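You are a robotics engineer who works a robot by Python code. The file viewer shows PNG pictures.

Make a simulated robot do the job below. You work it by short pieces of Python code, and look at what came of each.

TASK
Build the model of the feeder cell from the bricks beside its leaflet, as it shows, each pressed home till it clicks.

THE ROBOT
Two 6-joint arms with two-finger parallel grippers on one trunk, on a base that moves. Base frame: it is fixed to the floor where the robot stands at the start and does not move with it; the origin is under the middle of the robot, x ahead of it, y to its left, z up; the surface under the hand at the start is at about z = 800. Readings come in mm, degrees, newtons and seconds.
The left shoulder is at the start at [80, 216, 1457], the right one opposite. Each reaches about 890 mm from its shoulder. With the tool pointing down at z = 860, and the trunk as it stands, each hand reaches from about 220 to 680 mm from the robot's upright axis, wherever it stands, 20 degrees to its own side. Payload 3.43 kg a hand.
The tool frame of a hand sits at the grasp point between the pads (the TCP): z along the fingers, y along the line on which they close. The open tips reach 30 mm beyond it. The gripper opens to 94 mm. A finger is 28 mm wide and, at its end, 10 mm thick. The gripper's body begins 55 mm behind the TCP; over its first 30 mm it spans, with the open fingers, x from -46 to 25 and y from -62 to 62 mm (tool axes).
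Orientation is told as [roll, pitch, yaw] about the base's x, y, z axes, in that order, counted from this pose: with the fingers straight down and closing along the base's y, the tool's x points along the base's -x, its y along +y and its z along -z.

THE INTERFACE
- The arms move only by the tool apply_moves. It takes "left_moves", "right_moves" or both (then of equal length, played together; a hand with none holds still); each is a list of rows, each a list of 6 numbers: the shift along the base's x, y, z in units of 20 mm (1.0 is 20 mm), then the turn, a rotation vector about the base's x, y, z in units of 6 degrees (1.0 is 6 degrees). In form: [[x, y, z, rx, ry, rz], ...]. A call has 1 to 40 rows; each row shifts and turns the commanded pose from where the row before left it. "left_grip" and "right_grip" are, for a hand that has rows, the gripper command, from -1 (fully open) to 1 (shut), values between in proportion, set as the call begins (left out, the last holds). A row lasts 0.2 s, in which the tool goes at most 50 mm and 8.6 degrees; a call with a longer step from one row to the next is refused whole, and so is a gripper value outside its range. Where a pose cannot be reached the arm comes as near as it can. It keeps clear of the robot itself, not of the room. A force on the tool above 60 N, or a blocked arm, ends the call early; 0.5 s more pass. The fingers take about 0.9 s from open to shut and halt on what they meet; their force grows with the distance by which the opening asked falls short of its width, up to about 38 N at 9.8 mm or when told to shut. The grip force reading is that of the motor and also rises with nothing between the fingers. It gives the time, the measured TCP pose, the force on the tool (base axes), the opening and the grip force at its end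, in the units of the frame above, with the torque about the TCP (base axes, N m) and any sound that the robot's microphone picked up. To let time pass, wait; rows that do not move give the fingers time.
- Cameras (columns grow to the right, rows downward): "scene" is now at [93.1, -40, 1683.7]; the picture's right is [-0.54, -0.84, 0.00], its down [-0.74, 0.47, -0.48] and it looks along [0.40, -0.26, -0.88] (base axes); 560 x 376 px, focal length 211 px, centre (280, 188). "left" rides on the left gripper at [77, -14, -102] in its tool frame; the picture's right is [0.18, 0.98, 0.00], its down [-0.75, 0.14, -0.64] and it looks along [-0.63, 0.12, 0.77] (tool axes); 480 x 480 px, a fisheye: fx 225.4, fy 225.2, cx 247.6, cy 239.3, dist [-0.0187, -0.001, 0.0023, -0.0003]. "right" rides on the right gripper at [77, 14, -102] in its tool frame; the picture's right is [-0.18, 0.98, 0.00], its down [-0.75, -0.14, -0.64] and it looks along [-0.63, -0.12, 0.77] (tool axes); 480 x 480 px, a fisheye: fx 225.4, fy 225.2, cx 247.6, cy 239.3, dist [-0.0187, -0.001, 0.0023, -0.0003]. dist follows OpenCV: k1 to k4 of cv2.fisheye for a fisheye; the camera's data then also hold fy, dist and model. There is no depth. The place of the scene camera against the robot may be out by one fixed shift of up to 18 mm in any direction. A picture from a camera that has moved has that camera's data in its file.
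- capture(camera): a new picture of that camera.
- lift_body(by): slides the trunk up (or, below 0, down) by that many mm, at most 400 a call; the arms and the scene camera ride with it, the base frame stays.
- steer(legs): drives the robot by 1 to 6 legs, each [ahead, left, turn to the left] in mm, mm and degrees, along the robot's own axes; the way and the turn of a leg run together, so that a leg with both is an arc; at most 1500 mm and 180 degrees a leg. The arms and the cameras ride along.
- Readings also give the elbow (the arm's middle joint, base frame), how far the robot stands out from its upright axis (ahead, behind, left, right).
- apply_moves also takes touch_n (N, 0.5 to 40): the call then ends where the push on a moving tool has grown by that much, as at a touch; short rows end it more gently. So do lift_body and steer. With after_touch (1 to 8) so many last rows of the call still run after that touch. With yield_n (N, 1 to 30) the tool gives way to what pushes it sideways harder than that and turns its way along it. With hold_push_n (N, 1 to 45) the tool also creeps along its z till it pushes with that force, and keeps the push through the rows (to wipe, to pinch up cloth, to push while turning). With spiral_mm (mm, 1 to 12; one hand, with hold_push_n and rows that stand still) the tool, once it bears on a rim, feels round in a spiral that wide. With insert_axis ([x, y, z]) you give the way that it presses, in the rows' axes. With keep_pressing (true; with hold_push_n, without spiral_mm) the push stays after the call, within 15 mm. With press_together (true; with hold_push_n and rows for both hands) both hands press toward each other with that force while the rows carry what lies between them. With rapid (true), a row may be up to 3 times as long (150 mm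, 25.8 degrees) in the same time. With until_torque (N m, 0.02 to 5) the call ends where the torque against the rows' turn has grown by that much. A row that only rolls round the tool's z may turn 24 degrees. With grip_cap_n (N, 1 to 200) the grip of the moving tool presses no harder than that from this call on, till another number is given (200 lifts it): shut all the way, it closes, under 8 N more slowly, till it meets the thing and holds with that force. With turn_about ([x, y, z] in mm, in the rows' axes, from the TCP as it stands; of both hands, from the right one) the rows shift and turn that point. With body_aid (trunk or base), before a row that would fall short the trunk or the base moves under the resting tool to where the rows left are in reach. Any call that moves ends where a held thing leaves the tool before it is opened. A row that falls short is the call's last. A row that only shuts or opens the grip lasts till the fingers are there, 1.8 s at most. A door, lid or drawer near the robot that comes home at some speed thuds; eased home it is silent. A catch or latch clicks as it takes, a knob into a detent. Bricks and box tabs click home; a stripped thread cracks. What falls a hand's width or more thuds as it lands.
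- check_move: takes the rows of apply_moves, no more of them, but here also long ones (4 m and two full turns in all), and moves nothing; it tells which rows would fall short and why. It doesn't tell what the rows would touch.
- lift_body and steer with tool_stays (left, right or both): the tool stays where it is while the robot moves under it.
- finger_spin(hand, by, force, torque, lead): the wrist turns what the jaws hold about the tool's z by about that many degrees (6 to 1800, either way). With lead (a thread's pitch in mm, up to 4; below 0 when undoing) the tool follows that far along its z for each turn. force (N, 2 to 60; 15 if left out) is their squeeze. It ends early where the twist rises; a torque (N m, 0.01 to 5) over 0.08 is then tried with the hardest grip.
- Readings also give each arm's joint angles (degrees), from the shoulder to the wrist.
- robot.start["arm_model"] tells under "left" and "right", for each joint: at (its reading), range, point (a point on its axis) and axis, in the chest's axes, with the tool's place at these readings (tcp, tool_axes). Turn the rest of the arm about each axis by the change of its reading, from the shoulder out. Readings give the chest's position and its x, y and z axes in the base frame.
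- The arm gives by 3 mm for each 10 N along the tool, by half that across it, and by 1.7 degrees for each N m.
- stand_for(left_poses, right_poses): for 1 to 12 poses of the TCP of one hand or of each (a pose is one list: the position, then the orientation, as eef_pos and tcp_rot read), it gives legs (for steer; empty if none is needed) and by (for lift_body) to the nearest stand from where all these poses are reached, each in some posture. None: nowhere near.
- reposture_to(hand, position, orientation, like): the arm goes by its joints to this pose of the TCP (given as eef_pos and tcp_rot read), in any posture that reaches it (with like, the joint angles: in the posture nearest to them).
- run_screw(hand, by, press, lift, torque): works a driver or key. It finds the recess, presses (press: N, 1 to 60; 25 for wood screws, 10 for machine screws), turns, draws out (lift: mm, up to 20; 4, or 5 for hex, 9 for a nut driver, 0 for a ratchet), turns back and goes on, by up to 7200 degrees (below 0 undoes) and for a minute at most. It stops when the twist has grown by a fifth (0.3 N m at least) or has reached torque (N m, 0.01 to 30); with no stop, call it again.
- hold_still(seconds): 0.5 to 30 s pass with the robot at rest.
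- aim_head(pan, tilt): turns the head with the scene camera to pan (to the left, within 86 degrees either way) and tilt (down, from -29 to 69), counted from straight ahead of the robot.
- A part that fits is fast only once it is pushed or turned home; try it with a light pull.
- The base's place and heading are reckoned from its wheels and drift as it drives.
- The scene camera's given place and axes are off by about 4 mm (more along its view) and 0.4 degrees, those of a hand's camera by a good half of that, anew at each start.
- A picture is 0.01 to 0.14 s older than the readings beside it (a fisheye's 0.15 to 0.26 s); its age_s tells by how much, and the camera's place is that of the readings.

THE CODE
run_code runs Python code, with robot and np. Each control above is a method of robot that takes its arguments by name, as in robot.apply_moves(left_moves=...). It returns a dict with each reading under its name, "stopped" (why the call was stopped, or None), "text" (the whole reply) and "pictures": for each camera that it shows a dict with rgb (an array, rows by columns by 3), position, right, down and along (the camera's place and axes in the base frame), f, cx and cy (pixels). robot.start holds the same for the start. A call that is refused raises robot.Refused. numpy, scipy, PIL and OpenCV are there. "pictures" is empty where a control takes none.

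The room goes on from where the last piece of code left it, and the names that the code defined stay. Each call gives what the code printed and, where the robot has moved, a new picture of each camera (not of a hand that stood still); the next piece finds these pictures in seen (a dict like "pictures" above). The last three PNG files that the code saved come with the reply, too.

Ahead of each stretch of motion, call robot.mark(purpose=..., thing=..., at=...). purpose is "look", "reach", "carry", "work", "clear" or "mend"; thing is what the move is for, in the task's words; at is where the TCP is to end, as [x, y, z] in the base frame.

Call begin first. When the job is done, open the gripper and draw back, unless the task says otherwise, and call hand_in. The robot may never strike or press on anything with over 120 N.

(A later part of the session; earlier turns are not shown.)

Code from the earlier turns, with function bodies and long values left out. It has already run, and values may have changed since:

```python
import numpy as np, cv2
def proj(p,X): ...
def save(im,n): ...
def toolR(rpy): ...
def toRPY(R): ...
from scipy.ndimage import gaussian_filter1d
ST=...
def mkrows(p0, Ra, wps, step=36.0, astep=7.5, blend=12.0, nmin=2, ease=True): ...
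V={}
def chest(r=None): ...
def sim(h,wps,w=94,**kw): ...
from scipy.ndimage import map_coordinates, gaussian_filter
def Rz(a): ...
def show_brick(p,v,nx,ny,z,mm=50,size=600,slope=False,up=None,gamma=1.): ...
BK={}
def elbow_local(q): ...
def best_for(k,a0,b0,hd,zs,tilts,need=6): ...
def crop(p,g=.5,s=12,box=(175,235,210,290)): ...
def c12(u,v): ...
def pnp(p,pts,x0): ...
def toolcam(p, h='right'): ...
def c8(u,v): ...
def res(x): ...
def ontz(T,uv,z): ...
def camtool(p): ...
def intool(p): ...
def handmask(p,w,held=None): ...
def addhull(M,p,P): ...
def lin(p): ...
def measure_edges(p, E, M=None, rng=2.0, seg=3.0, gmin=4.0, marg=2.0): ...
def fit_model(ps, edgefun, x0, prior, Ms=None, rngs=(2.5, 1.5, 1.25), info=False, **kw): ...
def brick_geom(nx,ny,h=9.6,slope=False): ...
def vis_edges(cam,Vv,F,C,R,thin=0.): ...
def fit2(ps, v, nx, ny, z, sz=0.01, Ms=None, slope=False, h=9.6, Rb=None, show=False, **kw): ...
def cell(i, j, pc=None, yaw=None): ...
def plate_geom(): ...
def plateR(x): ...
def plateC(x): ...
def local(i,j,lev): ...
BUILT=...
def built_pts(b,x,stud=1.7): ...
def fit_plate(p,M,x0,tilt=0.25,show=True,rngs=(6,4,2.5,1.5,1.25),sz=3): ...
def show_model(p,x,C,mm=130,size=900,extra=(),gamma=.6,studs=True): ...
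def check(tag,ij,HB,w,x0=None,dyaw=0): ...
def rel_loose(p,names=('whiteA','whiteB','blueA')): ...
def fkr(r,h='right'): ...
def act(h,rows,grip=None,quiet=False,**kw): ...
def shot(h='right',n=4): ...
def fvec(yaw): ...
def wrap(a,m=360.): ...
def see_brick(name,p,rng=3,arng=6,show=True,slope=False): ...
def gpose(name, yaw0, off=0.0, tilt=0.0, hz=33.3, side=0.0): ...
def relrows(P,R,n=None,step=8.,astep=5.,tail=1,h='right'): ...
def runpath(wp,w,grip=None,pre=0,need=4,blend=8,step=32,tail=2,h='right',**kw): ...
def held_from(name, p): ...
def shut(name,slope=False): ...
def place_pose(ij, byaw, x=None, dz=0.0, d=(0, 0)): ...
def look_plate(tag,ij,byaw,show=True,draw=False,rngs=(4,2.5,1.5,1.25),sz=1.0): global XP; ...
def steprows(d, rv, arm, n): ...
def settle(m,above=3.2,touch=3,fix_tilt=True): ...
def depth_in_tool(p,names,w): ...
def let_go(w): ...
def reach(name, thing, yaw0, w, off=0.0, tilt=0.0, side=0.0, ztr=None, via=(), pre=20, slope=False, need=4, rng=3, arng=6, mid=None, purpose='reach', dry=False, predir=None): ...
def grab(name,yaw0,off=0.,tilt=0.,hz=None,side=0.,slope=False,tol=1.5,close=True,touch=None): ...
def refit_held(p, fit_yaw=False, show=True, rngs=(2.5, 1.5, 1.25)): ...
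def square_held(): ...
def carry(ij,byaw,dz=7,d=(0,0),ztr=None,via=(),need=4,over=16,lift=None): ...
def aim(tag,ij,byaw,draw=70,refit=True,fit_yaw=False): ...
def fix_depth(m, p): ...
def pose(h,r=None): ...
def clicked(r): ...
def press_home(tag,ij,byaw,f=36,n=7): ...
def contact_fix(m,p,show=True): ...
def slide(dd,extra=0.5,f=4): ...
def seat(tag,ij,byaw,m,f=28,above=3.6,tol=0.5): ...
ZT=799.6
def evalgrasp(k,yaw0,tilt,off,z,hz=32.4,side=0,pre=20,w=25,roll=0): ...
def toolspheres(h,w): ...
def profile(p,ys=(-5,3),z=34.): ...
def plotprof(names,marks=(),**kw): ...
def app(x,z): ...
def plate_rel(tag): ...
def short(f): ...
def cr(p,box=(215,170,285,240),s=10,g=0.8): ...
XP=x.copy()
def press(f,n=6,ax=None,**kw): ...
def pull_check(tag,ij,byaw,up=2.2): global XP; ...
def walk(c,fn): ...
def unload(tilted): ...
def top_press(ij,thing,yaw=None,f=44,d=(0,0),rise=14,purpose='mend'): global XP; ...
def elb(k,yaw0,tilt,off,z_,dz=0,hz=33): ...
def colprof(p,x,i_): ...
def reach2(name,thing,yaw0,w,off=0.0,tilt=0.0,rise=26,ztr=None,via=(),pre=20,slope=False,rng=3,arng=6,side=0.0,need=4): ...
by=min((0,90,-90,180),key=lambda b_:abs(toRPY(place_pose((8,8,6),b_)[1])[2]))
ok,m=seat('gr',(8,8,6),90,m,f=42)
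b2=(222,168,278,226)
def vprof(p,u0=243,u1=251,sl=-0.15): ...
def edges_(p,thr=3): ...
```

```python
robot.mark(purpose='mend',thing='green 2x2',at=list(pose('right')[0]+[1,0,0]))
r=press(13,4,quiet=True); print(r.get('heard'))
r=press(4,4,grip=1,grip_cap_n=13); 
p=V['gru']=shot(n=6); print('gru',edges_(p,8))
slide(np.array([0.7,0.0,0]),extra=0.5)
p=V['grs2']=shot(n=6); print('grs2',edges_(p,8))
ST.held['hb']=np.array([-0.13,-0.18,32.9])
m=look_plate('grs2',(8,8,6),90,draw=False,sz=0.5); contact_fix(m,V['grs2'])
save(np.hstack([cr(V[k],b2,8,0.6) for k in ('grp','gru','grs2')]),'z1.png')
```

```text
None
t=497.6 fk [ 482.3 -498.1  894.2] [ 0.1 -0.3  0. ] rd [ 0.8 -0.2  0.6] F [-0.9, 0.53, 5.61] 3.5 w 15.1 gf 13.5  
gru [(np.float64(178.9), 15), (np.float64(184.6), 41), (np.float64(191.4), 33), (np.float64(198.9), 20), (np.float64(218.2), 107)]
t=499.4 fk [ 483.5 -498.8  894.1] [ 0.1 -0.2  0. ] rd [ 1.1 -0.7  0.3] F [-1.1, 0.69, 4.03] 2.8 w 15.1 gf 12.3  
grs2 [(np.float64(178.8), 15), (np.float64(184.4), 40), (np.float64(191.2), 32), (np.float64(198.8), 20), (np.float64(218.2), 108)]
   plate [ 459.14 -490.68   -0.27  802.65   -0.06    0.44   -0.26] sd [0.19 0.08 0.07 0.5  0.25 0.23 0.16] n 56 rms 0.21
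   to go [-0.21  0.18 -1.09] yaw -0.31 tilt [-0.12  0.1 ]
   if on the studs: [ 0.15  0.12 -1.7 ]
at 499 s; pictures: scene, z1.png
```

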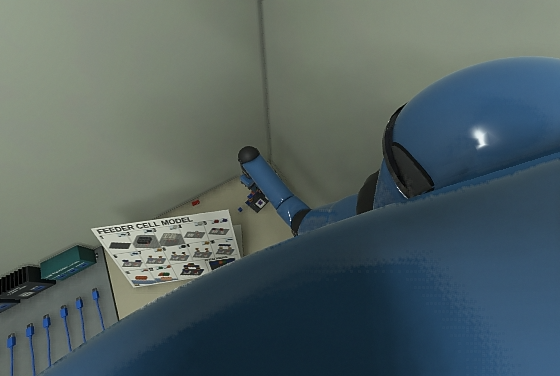

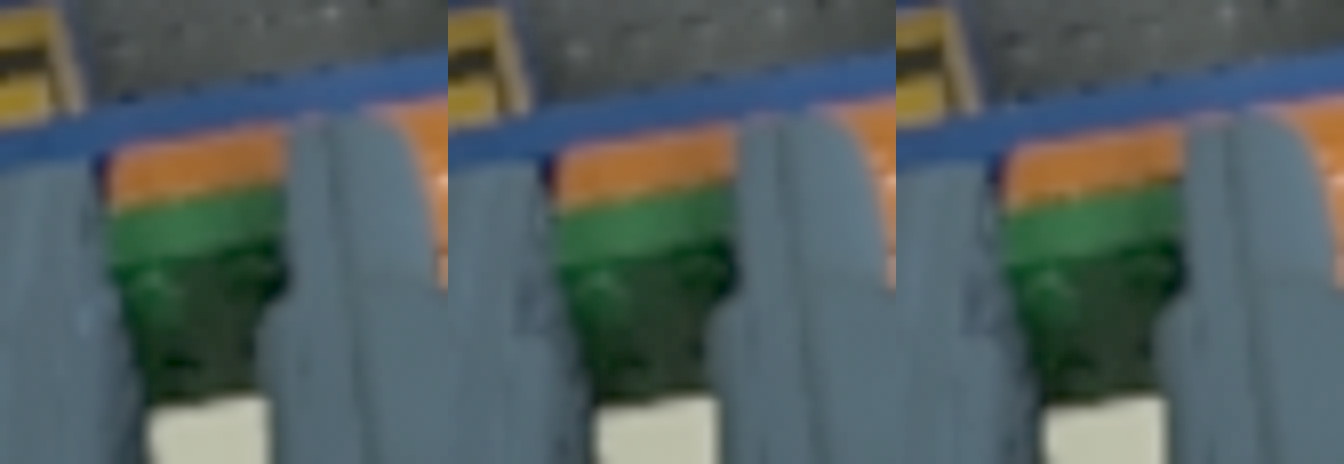

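```python
robot.mark(purpose='work',thing='green 2x2',at=list(pose('right')[0]+[0,0,2.5]))
r=act('right',[[0,0,0.09,0,0,0]]*2+[[0.0]*6]*2)
p=V['grl']=shot(n=6); print('grl',edges_(p,8))
m=look_plate('grl',(8,8,6),90,draw=False,sz=3)
save(np.hstack([cr(V[k],b2,8,0.6) for k in ('grs2','grl')]),'z1.png')
```

```text
t=500.2 fk [ 483.7 -499.5  895.9] [ 0.1 -0.2  0. ] rd [0.2 0.1 0.4] F [0.34, 0.21, 0.1] -0.7 w 15.1 gf 12.5  
grl [(np.float64(177.5), 16), (np.float64(183.2), 40), (np.float64(189.7), 47), (np.float64(191.4), 27), (np.float64(198.9), 20), (np.float64(218.2), 109)]
   plate [ 459.43 -491.52   -0.19  802.22   -0.06    0.33   -0.  ] sd [0.33 0.09 0.08 0.95 0.25 0.24 0.28] n 56 rms 0.27
   to go [-0.22  0.11 -3.28] yaw -0.23 tilt [-0.13  0.05]
at 500 s; pictures: scene, z1.png
```

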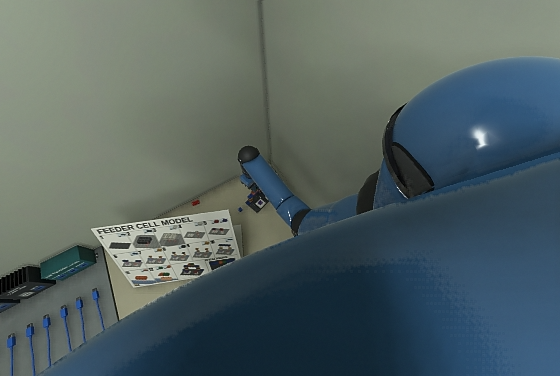

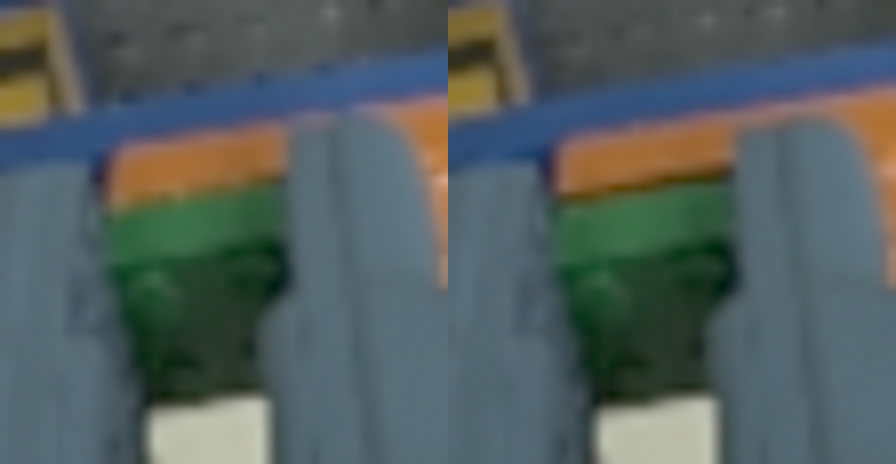

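```python
robot.mark(purpose='mend',thing='green 2x2',at=list(pose('right')[0]+[0.7,0,-3]))
r=act('right',[[0.75/40,0.05/40,-0.3/40,0,0,0]]*2+[[0.0]*6],grip=1,grip_cap_n=200)
p=V['grm']=shot(n=6); print('grm',edges_(p,8))
m=look_plate('grm',(8,8,6),90,draw=False,sz=0.4)
save(np.hstack([cr(V[k],b2,8,0.6) for k in ('grl','grm')]),'z1.png')
```

```text
t=500.9 fk [ 484.4 -498.6  896.2] [ 0.1 -0.2  0. ] rd [0.1 0.1 1.2] F [-0.5, -0.1, 0.2] 0.2 w 14.7 gf 37.7  
grm [(np.float64(177.2), 16), (np.float64(182.8), 40), (np.float64(189.5), 44), (np.float64(191.3), 27), (np.float64(198.9), 21), (np.float64(218.2), 109)]
   plate [ 459.81 -490.6    -0.22  802.7    -0.06    0.3    -0.2 ] sd [0.16 0.08 0.09 0.4  0.25 0.25 0.13] n 55 rms 0.27
   to go [-0.58  0.09 -3.08] yaw -0.25 tilt [-0.08  0.03]
at 501 s; pictures: scene, z1.png
```

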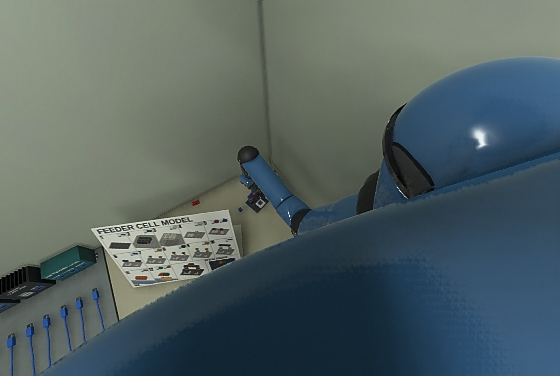

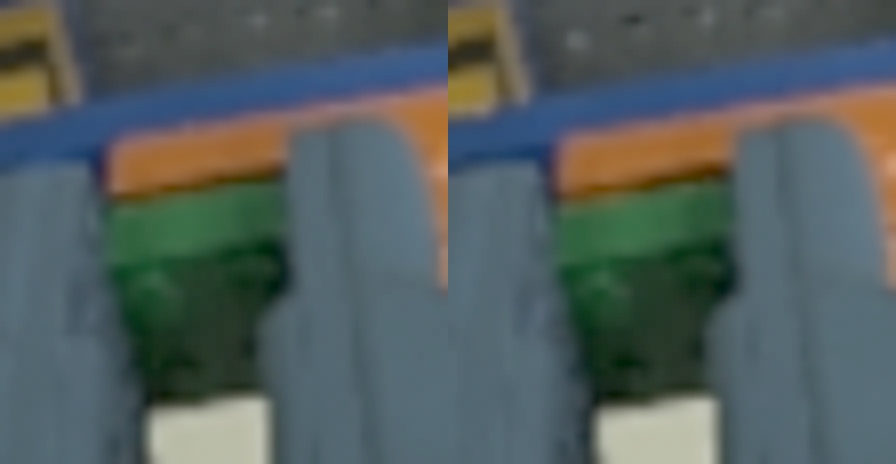

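```python
def row_at(p,A,B):
    t=np.linspace(0,1,41)[:,None]; uv=proj(p,A+t*(B-A)); o=np.argsort(uv[:,0]); return round(float(np.interp(247,uv[o,0],uv[o,1])),2)
def pred_held(p,hb,half=12):
    Pc,Rc=camtool(p); out=[]
    Rb=Rz(toRPY(Rc)[2]); Bw=Pc+Rc@hb
    for dx,dz in ((-7.9,0),(-7.9,9.6),(7.9,9.6)):
        out.append(row_at(p,Bw+Rb@[dx,-half,dz],Bw+Rb@[dx,half,dz]))
    return out
def pred_built(p,x,levs):
    return [row_at(p,plateR(x)@[16.1,-40,9.6*l_]+plateC(x),plateR(x)@[16.1,40,9.6*l_]+plateC(x)) for l_ in levs]
p=V['grm']; x=fit_plate(p,handmask(p,p['w']),[XP[0],XP[1],XP[2],ZT+3.2,-0.1,0.4],sz=0.4,show=False)
print('built',pred_built(p,x,(4,5,6)),'measured 177.2 182.8 189.5')
print('held now',pred_held(p,ST.held['hb']),'measured 191.3 198.9 218.2')
print('held first',pred_held(V['gr1'],np.array([-0.13,-0.18,34.44])),'measured 190.3 197.2 216.9')
for k,hb_ in (('ort',[0.37,-0.18,35.38]),):
    p=V[k]; x=fit_plate(p,handmask(p,p['w']),[XP[0],XP[1],XP[2],ZT+3.2,-0.1,0.4],sz=0.4,show=False)
    print(k,pred_built(p,x,(4,5)),pred_held(p,np.array(hb_)),edges_(p,6))
for k in ('orp','or4a','y2t','y2s','y2p','y24a','put','pup','pu4a'): print(k,[(float(a_),b_) for a_,b_ in edges_(V[k],8)])
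```

```text
built [177.17, 182.6, 188.63] measured 177.2 182.8 189.5
held now [191.42, 198.36, 218.73] measured 191.3 198.9 218.2
held first [190.34, 197.05, 217.43] measured 190.3 197.2 216.9
ort [181.81, 187.77] [189.11, 195.81, 216.08] [(np.float64(181.9), 17), (np.float64(189.1), 43), (np.float64(196.3), 7), (np.float64(198.5), 7), (np.float64(202.9), 6), (np.float64(208.2), 6), (np.float64(210.6), 7), (np.float64(215.8), 72)]
orp [(181.2, 11), (183.5, 19), (190.3, 44), (198.2, 8), (203.6, 8), (210.4, 10), (217.4, 83)]
or4a [(175.2, 8), (183.8, 16), (190.4, 46), (198.1, 9), (210.3, 11), (217.5, 84)]
y2t [(173.9, 14), (178.6, 28), (184.9, 40), (191.5, 41), (199.0, 23), (218.6, 89)]
y2s [(173.9, 13), (178.7, 28), (184.9, 40), (191.4, 38), (199.0, 22), (218.6, 85)]
y2p [(174.3, 12), (179.5, 30), (185.9, 37), (191.8, 36), (199.7, 21), (219.2, 88)]
y24a [(174.5, 13), (179.5, 30), (185.9, 40), (191.9, 38), (199.7, 23), (219.2, 86)]
put [(173.1, 67), (179.2, 8), (180.7, 11), (182.4, 24), (190.5, 30), (192.7, 11), (197.1, 25), (217.3, 18)]
pup [(174.1, 76), (183.4, 19), (186.4, 20), (190.8, 32), (193.6, 10), (197.9, 24), (217.6, 28), (225.0, 12)]
pu4a [(174.1, 74), (183.2, 19), (186.4, 16), (190.9, 28), (193.5, 10), (197.9, 24), (217.8, 17)]
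at 501 s; pictures: none, as the robot has not moved
```

```python
d_=m[0]
r=act('right',[[-0.45/40,0,-0.35/40,0,0,0]]*2+[[0,0,-0.03,0,0,0]]*6,touch_n=2)
m=look_plate('grt2',(8,8,6),90,draw=False,sz=1.0); dd=contact_fix(m,V['grt2']); print(edges_(V['grt2'],8))
r=press(5,4,ax=[0,0,-1])
m=look_plate('grt3',(8,8,6),90,draw=False,sz=1.0); dd=contact_fix(m,V['grt3']); print(edges_(V['grt3'],8))
```

```text
t=502.8 fk [ 484.5 -499.4  894.5] [ 0.1 -0.2  0. ] rd [0.4 0.5 0.7] F [0.0, 0.3, 0.4] 0.4 w 14.7 gf 38.2  stopped in row 7 (right hand): the force on the tool changed by as much as was asked; the commanded pose now lies on the row's line, as far along as t
   plate [ 459.53 -491.14   -0.32  802.61   -0.06    0.49   -0.12] sd [0.27 0.09 0.08 0.75 0.25 0.25 0.23] n 55 rms 0.16
   to go [-0.72  0.27 -1.62] yaw -0.36 tilt [-0.13  0.04]
   if on the studs: [-0.68  0.26 -1.7 ]
[(np.float64(177.6), 16), (np.float64(183.2), 40), (np.float64(189.9), 45), (np.float64(191.5), 24), (np.float64(198.9), 21), (np.float64(218.2), 107)]
t=503.8 fk [ 485.  -499.2  895.2] [ 0.1 -0.2  0. ] rd [-0.1  0.3  0. ] F [-0.42, -0.51, 4.34] 4.1 w 14.7 gf 38.5  
   plate [ 460.1  -491.     -0.23  802.92   -0.08    0.48   -0.02] sd [0.25 0.09 0.08 0.71 0.25 0.24 0.22] n 55 rms 0.18
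   to go [-0.67  0.34 -1.93] yaw -0.26 tilt [-0.12  0.06]
   if on the studs: [-0.8   0.36 -1.7 ]
[(np.float64(177.6), 16), (np.float64(183.3), 41), (np.float64(189.9), 45), (np.float64(191.4), 24), (np.float64(198.9), 21), (np.float64(218.2), 109)]
at 504 s; pictures: scene
```

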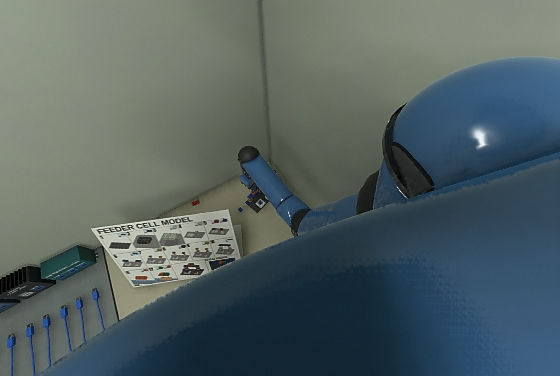

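```python
z0_=m[0][2]
slide(np.array([-0.75,0.2,0]))
m=look_plate('grs3',(8,8,6),90,draw=False,sz=1.0); print('sank',round(m[0][2]-z0_,2)); dd=contact_fix(m,V['grs3']); print([(float(a_),b_) for a_,b_ in edges_(V['grs3'],8)])
if m[0][2]-z0_>0.3 or np.hypot(*dd[:2])<0.4:
    ok,m=press_home('grp2',(8,8,6),90,f=45,n=11)
    print(ok,ST.last['right_force'],[(float(a_),b_) for a_,b_ in edges_(V['grp2'],8)])
```

```text
t=505.5 fk [ 484.4 -498.4  894.3] [ 0.1 -0.2  0.1] rd [-0.3  0.2 -0.3] F [0.02, 0.2, 3.83] 4.2 w 14.7 gf 39.0  
   plate [ 459.79 -490.59   -0.25  802.61   -0.06    0.43   -0.09] sd [0.26 0.09 0.09 0.73 0.25 0.23 0.22] n 55 rms 0.21
   to go [-0.48 -0.17 -1.35] yaw -0.34 tilt [-0.11  0.1 ]
sank 0.58
   if on the studs: [-0.28 -0.2  -1.7 ]
[(178.4, 15), (183.9, 38), (190.5, 34), (198.9, 20), (218.2, 106)]
t=507.9 fk [ 482.9 -498.7  892.5] [-0.1 -1.   0.1] rd [ 0.6 -0.4  0.1] F [0.54, 0.07, 37.92] 46.5 w 14.7 gf 38.2 HEARD click 
   moment [0.05, 0.13, 0.01]
   to go [-0.31 -0.02  0.38] yaw -0.33 tilt [0.11 0.89]
True [0.3, -0.9, 46.5] [(178.9, 16), (184.8, 41), (191.8, 32), (199.1, 22), (218.3, 107)]
at 508 s; pictures: scene
```

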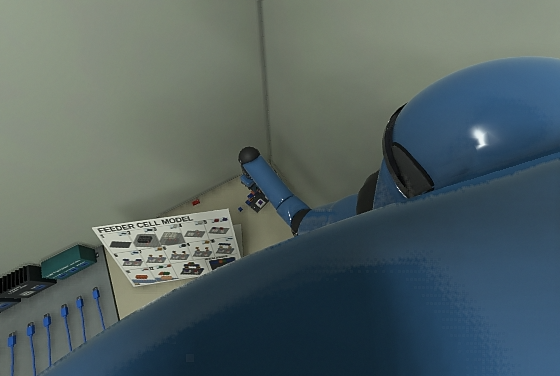

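```python
ST.held['hb']=np.array([-0.13,-0.18,32.7])
good=pull_check('gr4',(8,8,6),90); print(good,XP)
if good:
    let_go(23)
    HZ=33.2
    ch0=chest(); print(evalgrasp('slope',-104,0,-7.5,ch0[0][2],hz=33.2))
    P,R=gpose('slope',-104,-7.5,0,HZ,0); print(P,toRPY(R))
    reach2('slope','orange slope 2x2',-104,24,off=-7.5,rise=20,via=[(np.array([400,-495,908.]),toolR([0,0,-35]))],slope=True)
```

```text
to go [-0.59 -0.11 -0.2 ] yaw -0.25 tilt [-0.03 -0.43]
   to go [ 0.13 -2.34 -6.97] yaw -0.39 tilt [-0.07 -0.33]
   pull: force before -1.0 after 0.4, hand rose 2.0, gap grew 6.78 [None, None, None]
   NOT FAST?
False [ 458.52461013 -491.53903872   -0.3146462   802.70887627    0.            0.        ]
at 511 s; pictures: scene, left
```

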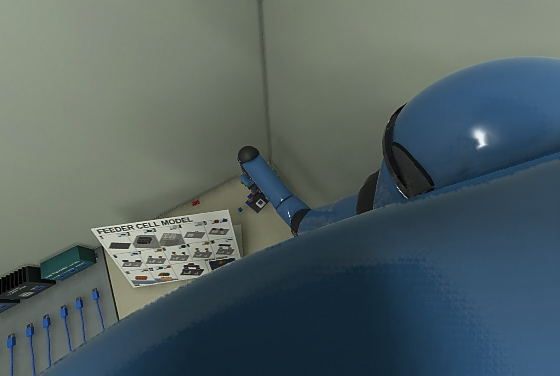

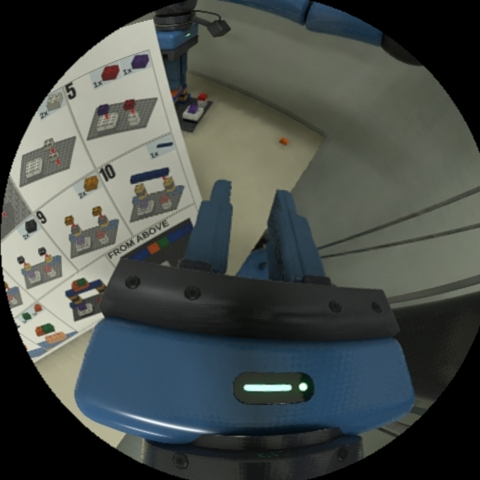

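```python
for k in ('gr4a','gr4b'): print(k,[(float(a_),b_) for a_,b_ in edges_(V[k],8)])
b3=(175,85,330,230)
save(np.hstack([cr(V[k],b3,4,0.7) for k in ('gr4a','gr4b')]),'z1.png')
A_=V['gr4a']['rgb'].astype(float); B_=V['gr4b']['rgb'].astype(float)
for box in ((185,105,225,150),(240,95,315,145),(195,160,235,195),(280,150,320,195)):
    a_=A_[box[1]:box[3],box[0]:box[2]].mean(2).astype(np.float32); c_=B_[box[1]:box[3],box[0]:box[2]].mean(2).astype(np.float32)
    W=np.eye(2,3,dtype=np.float32); _,W=cv2.findTransformECC(a_,c_,W,cv2.MOTION_TRANSLATION); print(box,np.round(W[:,2],2))
```

```text
gr4a [(179.2, 14), (184.8, 40), (191.9, 32), (199.1, 20), (218.3, 100)]
gr4b [(179.1, 14), (184.8, 43), (191.9, 34), (199.2, 21), (218.3, 104)]
(185, 105, 225, 150) [-0.04 -0.03]
(240, 95, 315, 145) [-0.   -0.01]
(195, 160, 235, 195) [ 0.02 -0.01]
(280, 150, 320, 195) [0.   0.03]
at 511 s; pictures: z1.png
```

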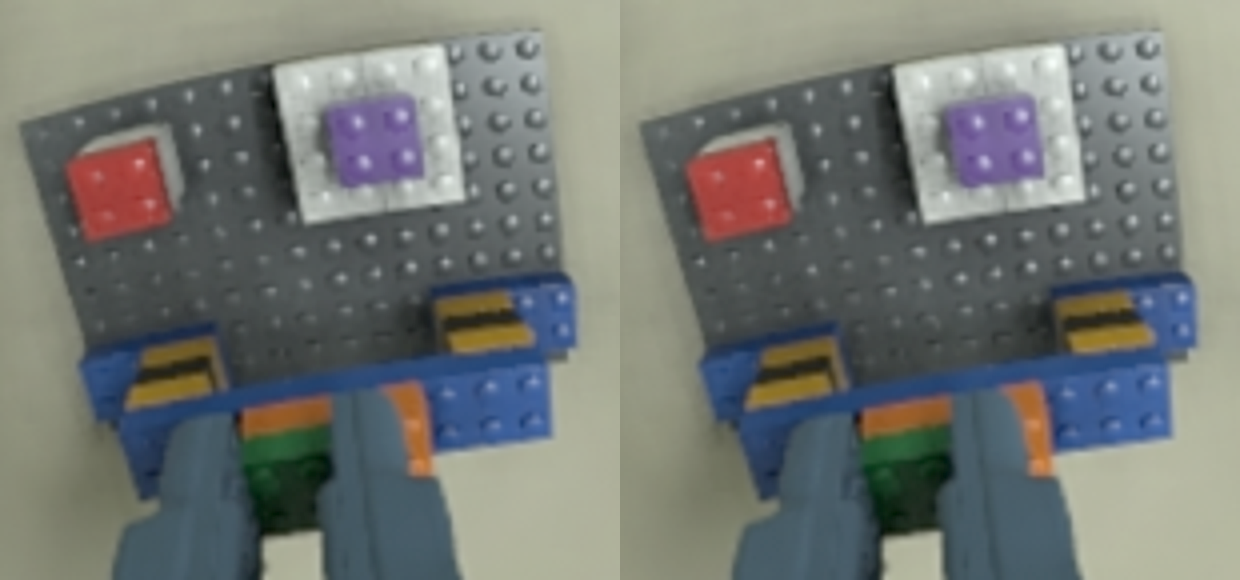

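```python
r=act('right',[[0,0,-2.2/20,0,0,0]])
BUILT.append(('green',8,8,6,2,2,0,False))
let_go(23)
print(ST.last.get('heard'),r.get('heard'))
HZ=33.2
ch0=chest(); print(evalgrasp('slope',-104,0,-7.5,ch0[0][2],hz=33.2))
P,R=gpose('slope',-104,-7.5,0,HZ,0); print(P,toRPY(R))
reach2('slope','orange slope 2x2',-104,24,off=-7.5,rise=20,via=[(np.array([400,-495,908.]),toolR([0,0,-35]))],slope=True)
```

```text
t=511.2 fk [ 483.5 -498.7  893. ] [0.1 0.2 0. ] rd [ 0.1  0.4 -0.1] F [0.3, 1.0, 1.5] 1.5 w 14.8 gf 12.4  
None None
(0.03791410198292194, [(48, 'box-right'), (59, 'fore-right'), (60, 'flange-right')], 105)
[ 241.82858063 -494.36319111  832.8       ] [   0.            0.         -103.75558934]
clearance [('box-right', (48, 16)), ('fore-right', (59, 16)), ('flange-right', (60, 16)), ('body-right', (67, 11))] ikerr 0.0 q [  9. -23. 109.   0. -86.  78.] n 19
t=517.2 fk [ 242.2 -494.9  852.9] [   0.2   -0.1 -103.7] rd [ 0.7 -0.3 -0.4] F [0.34, -0.3, -0.2] -0.1 w 23.9 gf 0.0  
   fit [ 243.13 -485.98   76.16  799.6    -0.05] sd [0.09 0.1  0.86 0.01 0.09] n 26 rms 0.24
at 517 s; pictures: scene, right, f.png
```

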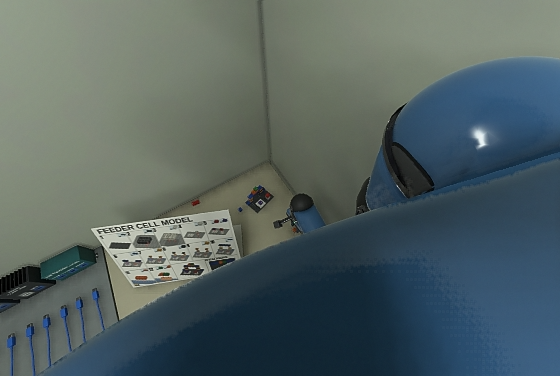

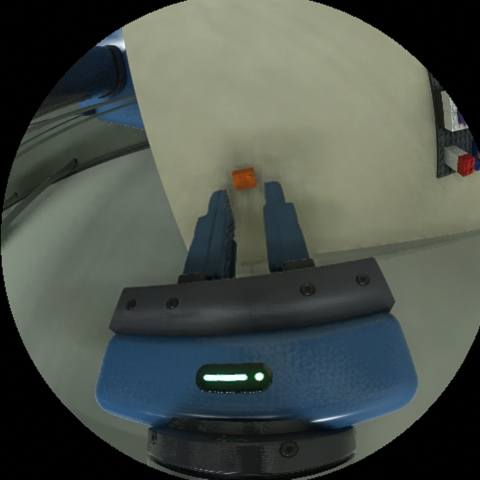

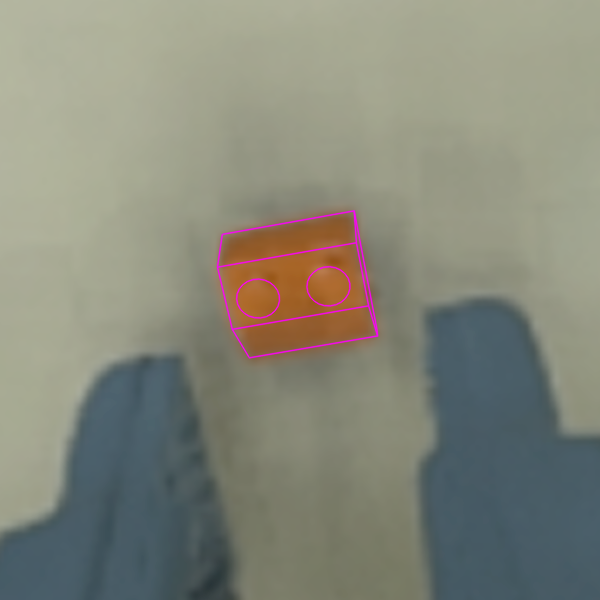

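```python
H=grab('slope',-104,off=-7.5,tilt=0,hz=33.2,slope=True,tol=3,close=False)
p=V['slope_pre']; save(show_brick(p,BK['slope']['v'],2,2,ZT,50,700,slope=True,gamma=0.8),'f.png')
```

```text
t=518.7 fk [ 241.2 -492.6  832.6] [   0.3   -0.1 -103.7] rd [-0.  -0.2 -0.1] F [-0.25, -0.17, -0.02] -0.1 w 23.9 gf 0.1  
   fit [ 243.11 -486.33   77.18  799.6     0.14] sd [0.08 0.09 0.91 0.01 0.1 ] n 25 rms 0.21
   brick in tool [ 6.62  0.21 33.01] yaw off 0.85
at 519 s; pictures: scene, right, f.png
```

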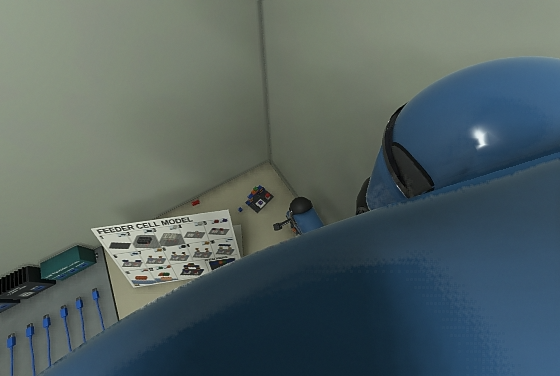

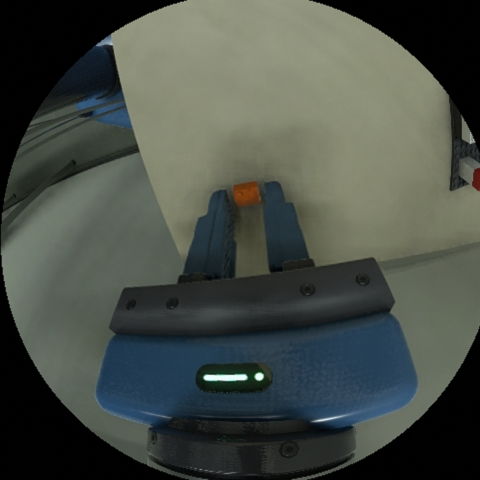

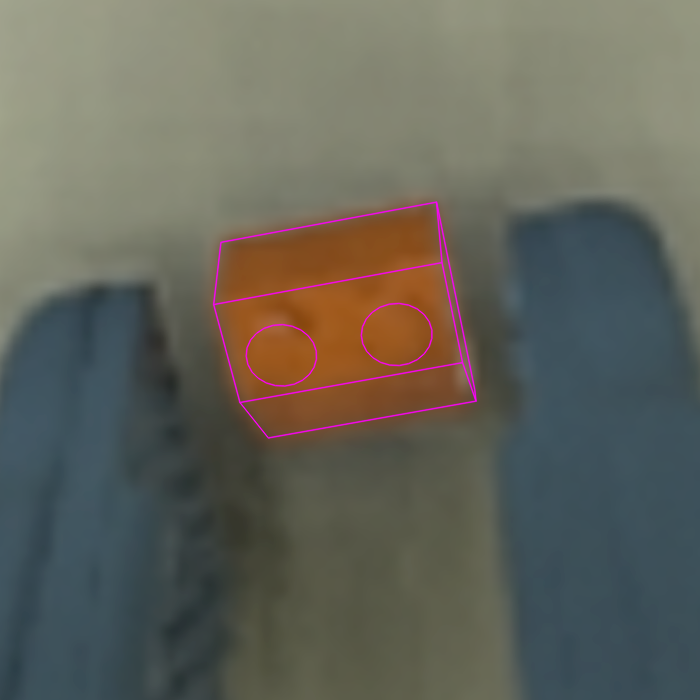

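```python
H=shut('slope',True); square_held(); print(H['hb'],np.round(H['R'],3))
P,R=place_pose((6,8,6),-90,dz=6,d=(0,3)); print(P,toRPY(R))
p0,Ra=pose('right')
wp=[(p0+[6,2,26],Ra),(np.array([320,-485,895.]),toolR([0,0,-50])),(np.array([410,-478,914.]),toolR([0,0,20])),(np.array([P[0]-6,P[1]+1,914.]),R),(P,R)]
sim('right',wp,15); print(robot.check_move(right_moves=mkrows(p0,Ra,wp,32,7.8,9))['text'])
```

```text
t=519.8 fk [ 241.1 -492.9  832.5] [   0.1   -0.  -103.7] rd [ 0.1 -0.1 -0.1] F [-0.03, -0.13, -0.1] 0.3 w 15.5 gf 5.7  
   fit [ 242.76 -486.3    76.86  799.6     0.36] sd [4.87 1.14 1.27 0.01 0.16] n 12 rms 0.22
   held [ 6.78 -0.01 32.87] yaw off 0.53
[ 6.78275265 -0.18       32.87217408] [[ 1. -0. -0.]
 [-0. -1.  0.]
 [-0.  0. -1.]]
[ 482.44189107 -473.89016279  899.18162778] [-0.        -0.0048787 89.6853538]
clearance [('box-right', (51, 0)), ('fore-right', (62, 0)), ('flange-right', (63, 0)), ('body-right', (65, 5))] ikerr 0.0 q [ -7.  12.  82.   0. -94. -99.] n 29
every row is in reach
at 520 s; pictures: scene, right, g.png
```

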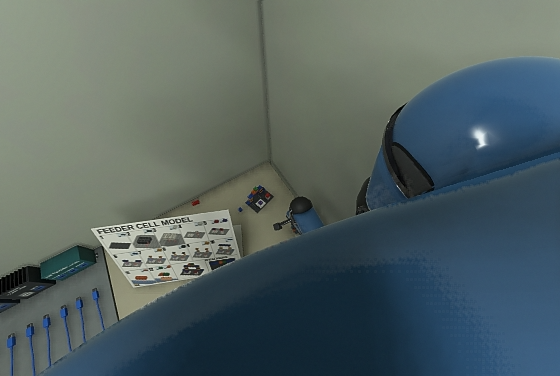

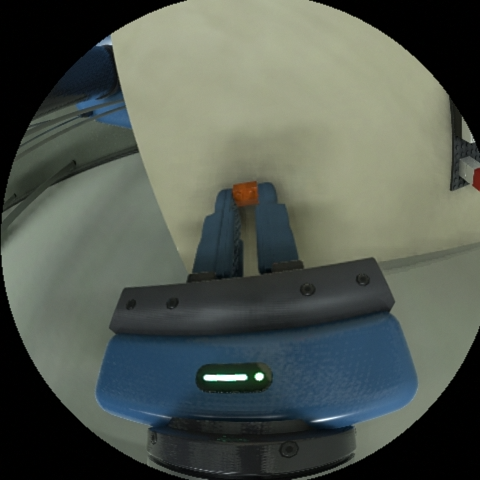

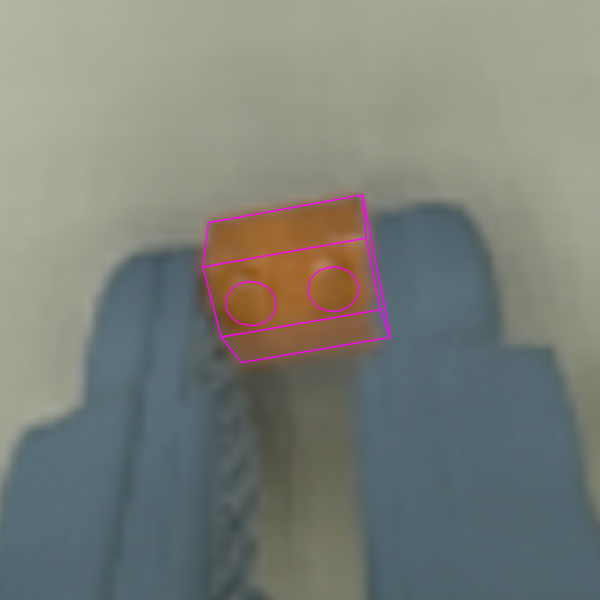

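```python
P,R=place_pose((6,8,6),-90,dz=6,d=(0,4.5))
wp=[(p0+[6,2,26],Ra),(np.array([320,-485,895.]),toolR([0,0,-50])),(np.array([410,-476,914.]),toolR([0,0,20])),(np.array([P[0]-6,P[1]+1,914.]),R),(P,R)]
robot.mark(purpose='carry',thing='orange slope 2x2',at=list(place_pose((6,8,6),-90)[0]))
runpath(wp,15,grip=1,grip_cap_n=200,pre=2,blend=9)
m=look_plate('sl1',(6,8,6),-90,draw=90,sz=0.3)
for k in ('slope_held','sl1'): print(k,[(float(a_),b_) for a_,b_ in edges_(V[k],6)])
b4=(220,160,275,215)
save(np.hstack([cr(V[k],b4,10,0.7) for k in ('slope_held','sl1')]),'z1.png')
```

```text
clearance [('box-right', (50, 1)), ('fore-right', (61, 1)), ('flange-right', (62, 1)), ('body-right', (65, 7))] ikerr 0.0 q [ -7.  12.  83.   0. -94. -99.] n 33
t=526.5 fk [ 483.5 -472.4  898.6] [-0.2  0.  89.2] rd [-0.7 -0.2 -0.2] F [0.21, -0.34, -0.04] 0.0 w 14.3 gf 34.4  
   plate [ 459.55 -491.41    0.03  802.79   -0.37   -0.09   -0.04] sd [0.1  0.11 0.11 0.29 0.17 0.24 0.09] n 45 rms 0.23
   to go [-0.2  -3.81 -5.38] yaw 0.80 tilt [0.03 0.2 ]
slope_held [(181.8, 33), (187.5, 6), (190.6, 9), (192.3, 8), (204.7, 15)]
sl1 [(170.6, 12), (179.6, 12), (181.7, 16), (199.4, 18), (204.6, 35), (208.3, 19), (209.9, 31), (212.7, 12), (214.7, 42), (225.0, 22)]
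at 527 s; pictures: scene, right, m.png, z1.png
```

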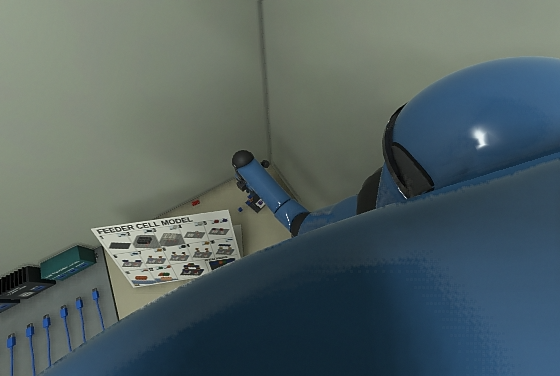

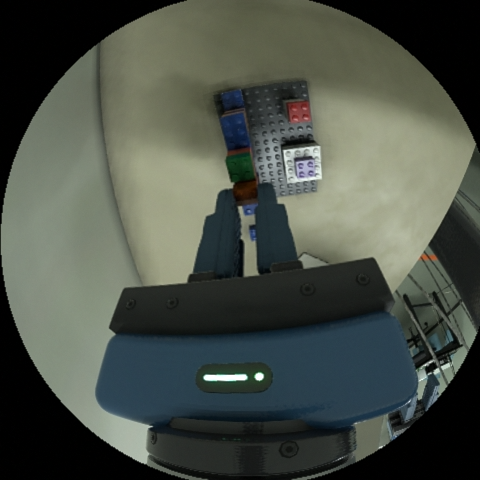

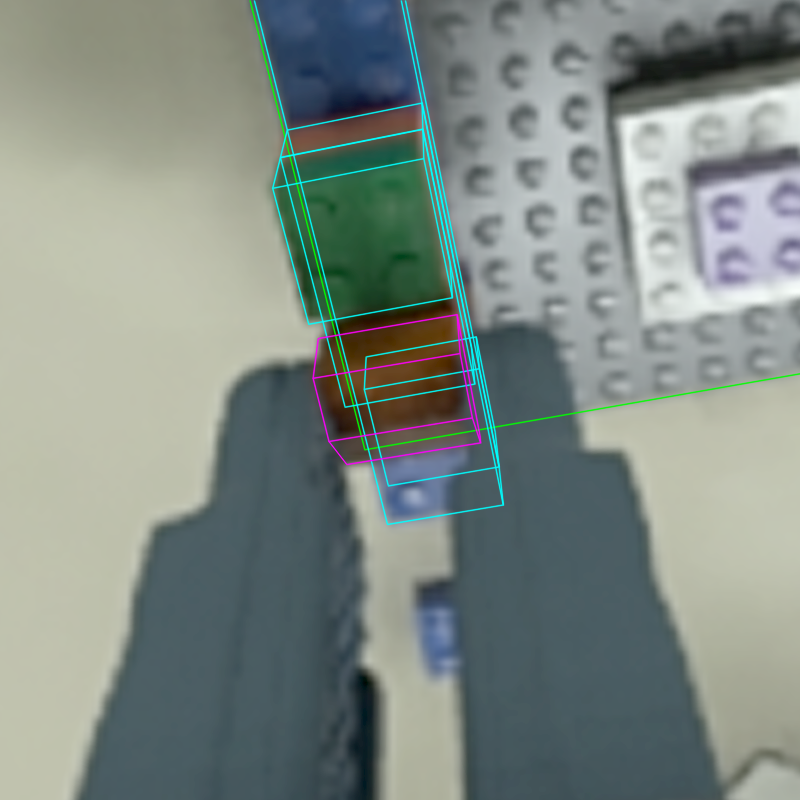

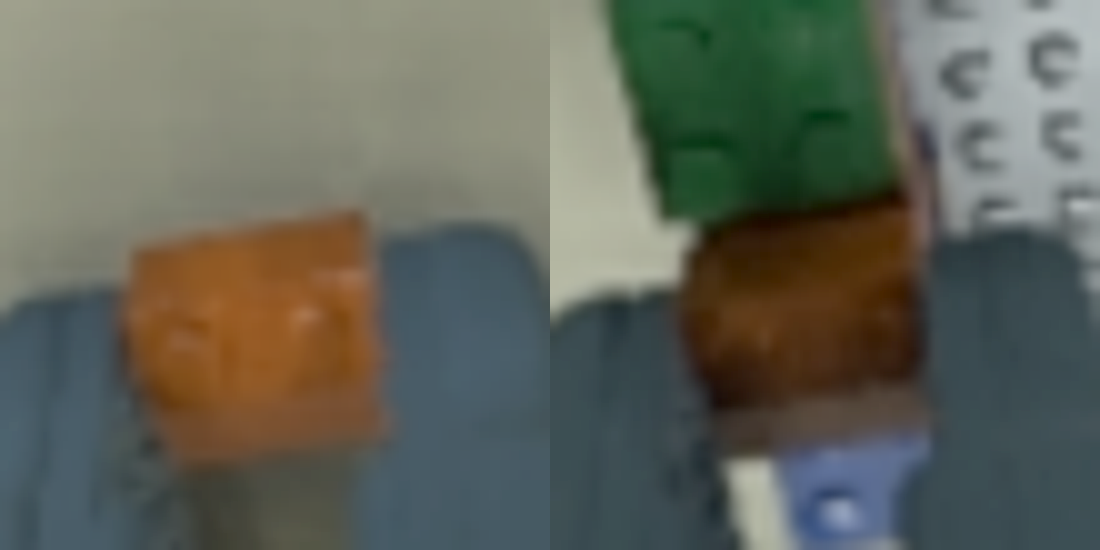

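```python
m2=(m[0]+np.array([0,0.7,0]),m[1],m[2],m[3])
r=settle(m2,above=3.6,touch=2,fix_tilt=False)
m=look_plate('slt',(6,8,6),-90,draw=60,sz=0.7); dd=contact_fix(m,V['slt'])
print(r['right_force'],r['right_moment'])
```

```text
t=528.4 fk [ 483.5 -475.2  894.9] [-0.1  0.1 90.2] rd [-0.  -0.1 -0.3] F [-0.6, 0.0, -0.5] -0.5 w 14.3 gf 34.1  stopped in row 7 (right hand): the force on the tool changed by as much as was asked; the commanded pose now lies on the row's line, as far along as t
   plate [ 459.34 -491.21    0.19  802.65   -0.47   -0.1    -0.09] sd [0.14 0.18 0.16 0.63 0.18 0.24 0.16] n 42 rms 0.24
   to go [-0.59 -0.64 -1.8 ] yaw 0.01 tilt [0.07 0.1 ]
   if on the studs: [-0.6  -0.69 -1.7 ]
[-0.6, 0.0, -0.5] [-0.03, -0.01, 0.0]
at 528 s; pictures: scene, right, m.png
```

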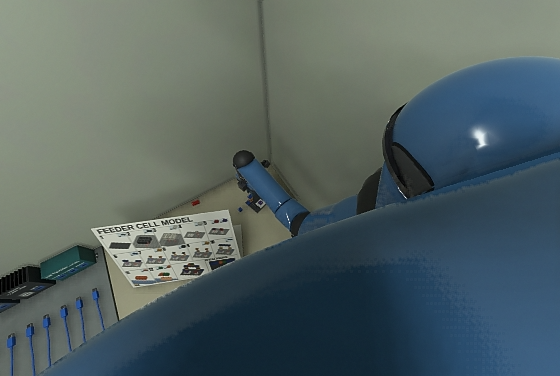

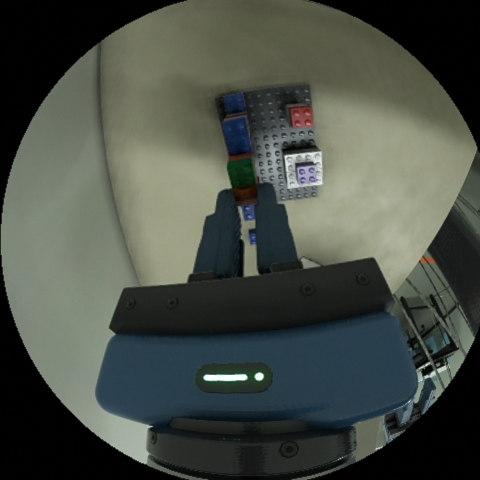

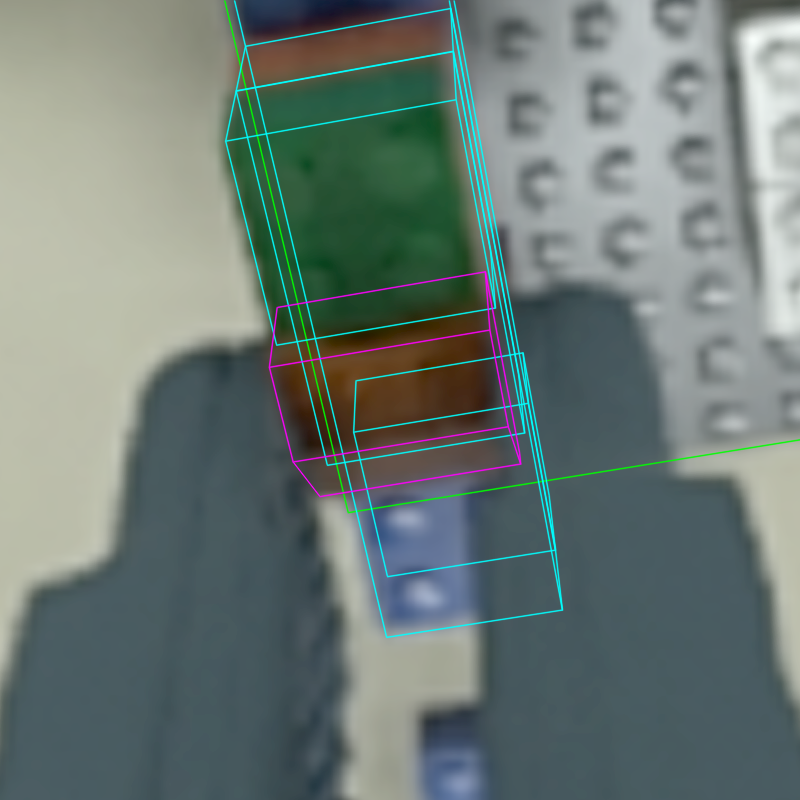

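```python
z0_=m[0][2]
slide(np.array([-0.52,-0.69,0]))
m=look_plate('sls',(6,8,6),-90,draw=60,sz=1.0); print('sank',round(m[0][2]-z0_,2)); dd=contact_fix(m,V['sls'])
for k in ('slt','sls'): print(k,[(float(a_),b_) for a_,b_ in edges_(V[k],6)])
save(np.hstack([cr(V[k],(220,145,275,215),9,0.7) for k in ('slt','sls')]),'z1.png')
```

```text
t=530.1 fk [ 482.  -476.4  893.9] [-0.2  0.  90.1] rd [0.3 0.3 0.8] F [0.87, 1.09, 2.95] 4.0 w 14.3 gf 34.1  
   plate [ 457.96 -492.02    0.19  802.21   -0.54   -0.09   -0.12] sd [0.11 0.24 0.12 0.89 0.18 0.24 0.22] n 43 rms 0.15
   to go [-0.49 -0.2  -1.28] yaw 0.06 tilt [0.04 0.21]
sank 0.52
   if on the studs: [-0.45  0.02 -1.7 ]
slt [(171.9, 7), (184.3, 6), (186.0, 9), (188.1, 18), (199.4, 18), (204.2, 21), (207.0, 35), (208.9, 20), (211.1, 8), (213.5, 15), (215.4, 25), (217.9, 22), (220.1, 44)]
sls [(173.5, 9), (187.8, 14), (199.4, 18), (204.2, 26), (208.2, 30), (209.8, 22), (212.0, 6), (214.6, 14), (216.5, 43), (218.1, 24), (221.1, 46)]
at 530 s; pictures: scene, m.png, z1.png
```

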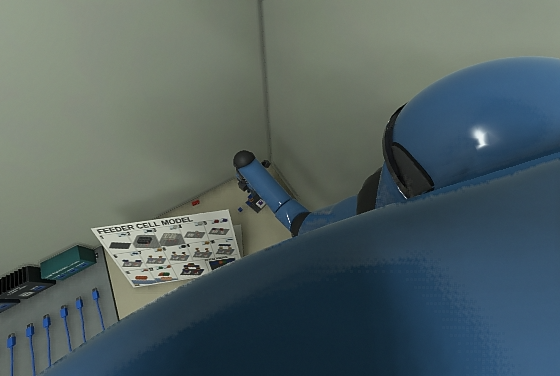

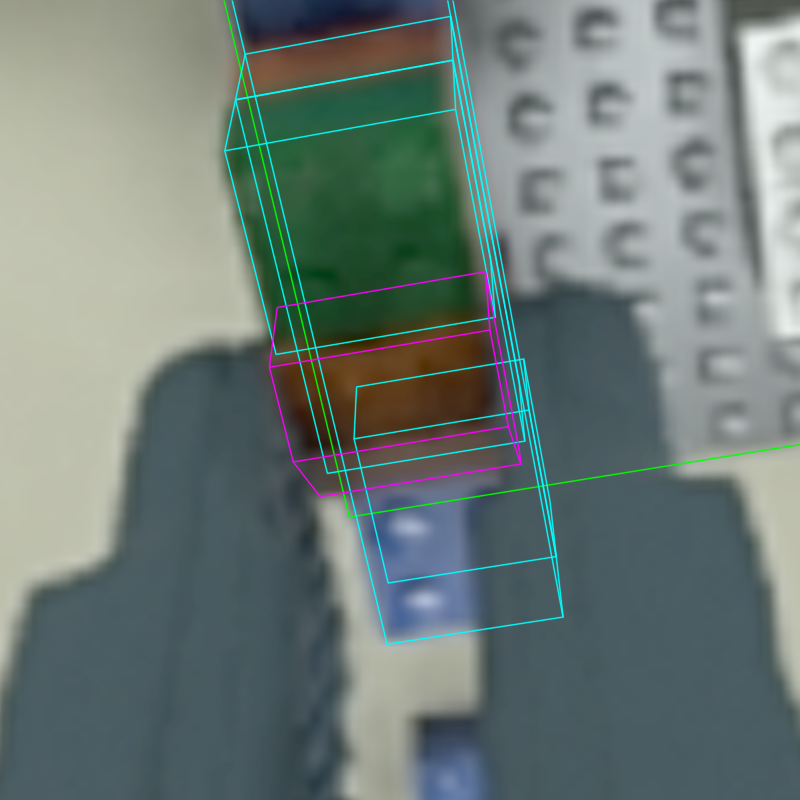

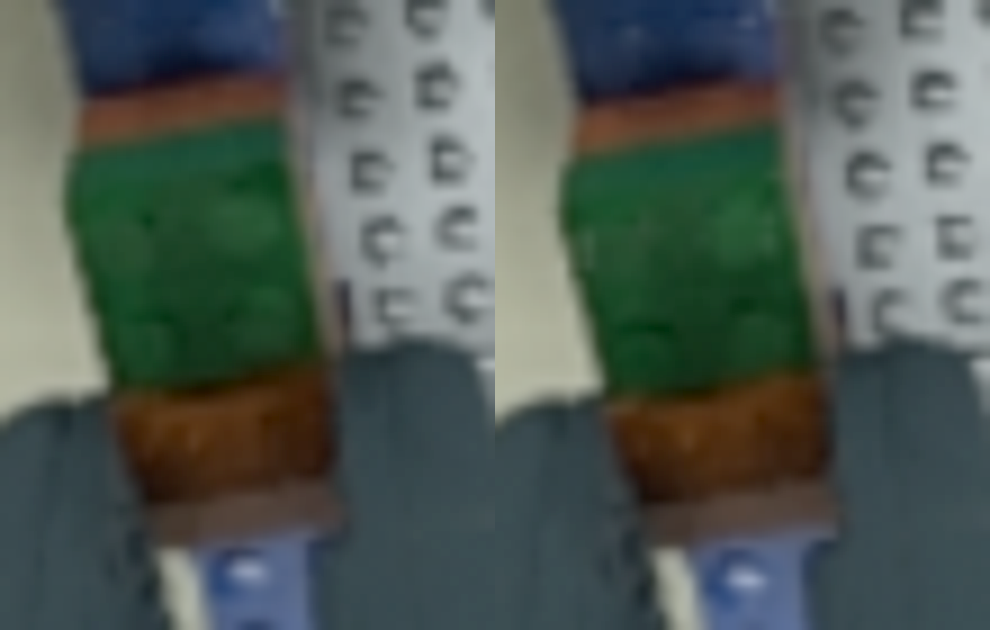

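```python
ok,m=press_home('slp',(6,8,6),-90,f=45,n=10)
print(ok,ST.last['right_force'])
save(np.hstack([cr(V[k],(220,145,275,215),9,0.7) for k in ('sls','slp')]),'z1.png')
```

```text
t=532.3 fk [ 481.  -475.4  892.9] [-1.1  0.8 90.2] rd [-0.5  1.   1.1] F [0.74, 0.3, 37.14] 46.1 w 14.4 gf 34.6 HEARD click 
   moment [-0.22, 0.2, -0.03]
   to go [-0.41 -0.14  0.2 ] yaw 0.04 tilt [0.81 1.11]
True [0.8, -0.9, 46.1]
at 532 s; pictures: scene, left, z1.png
```

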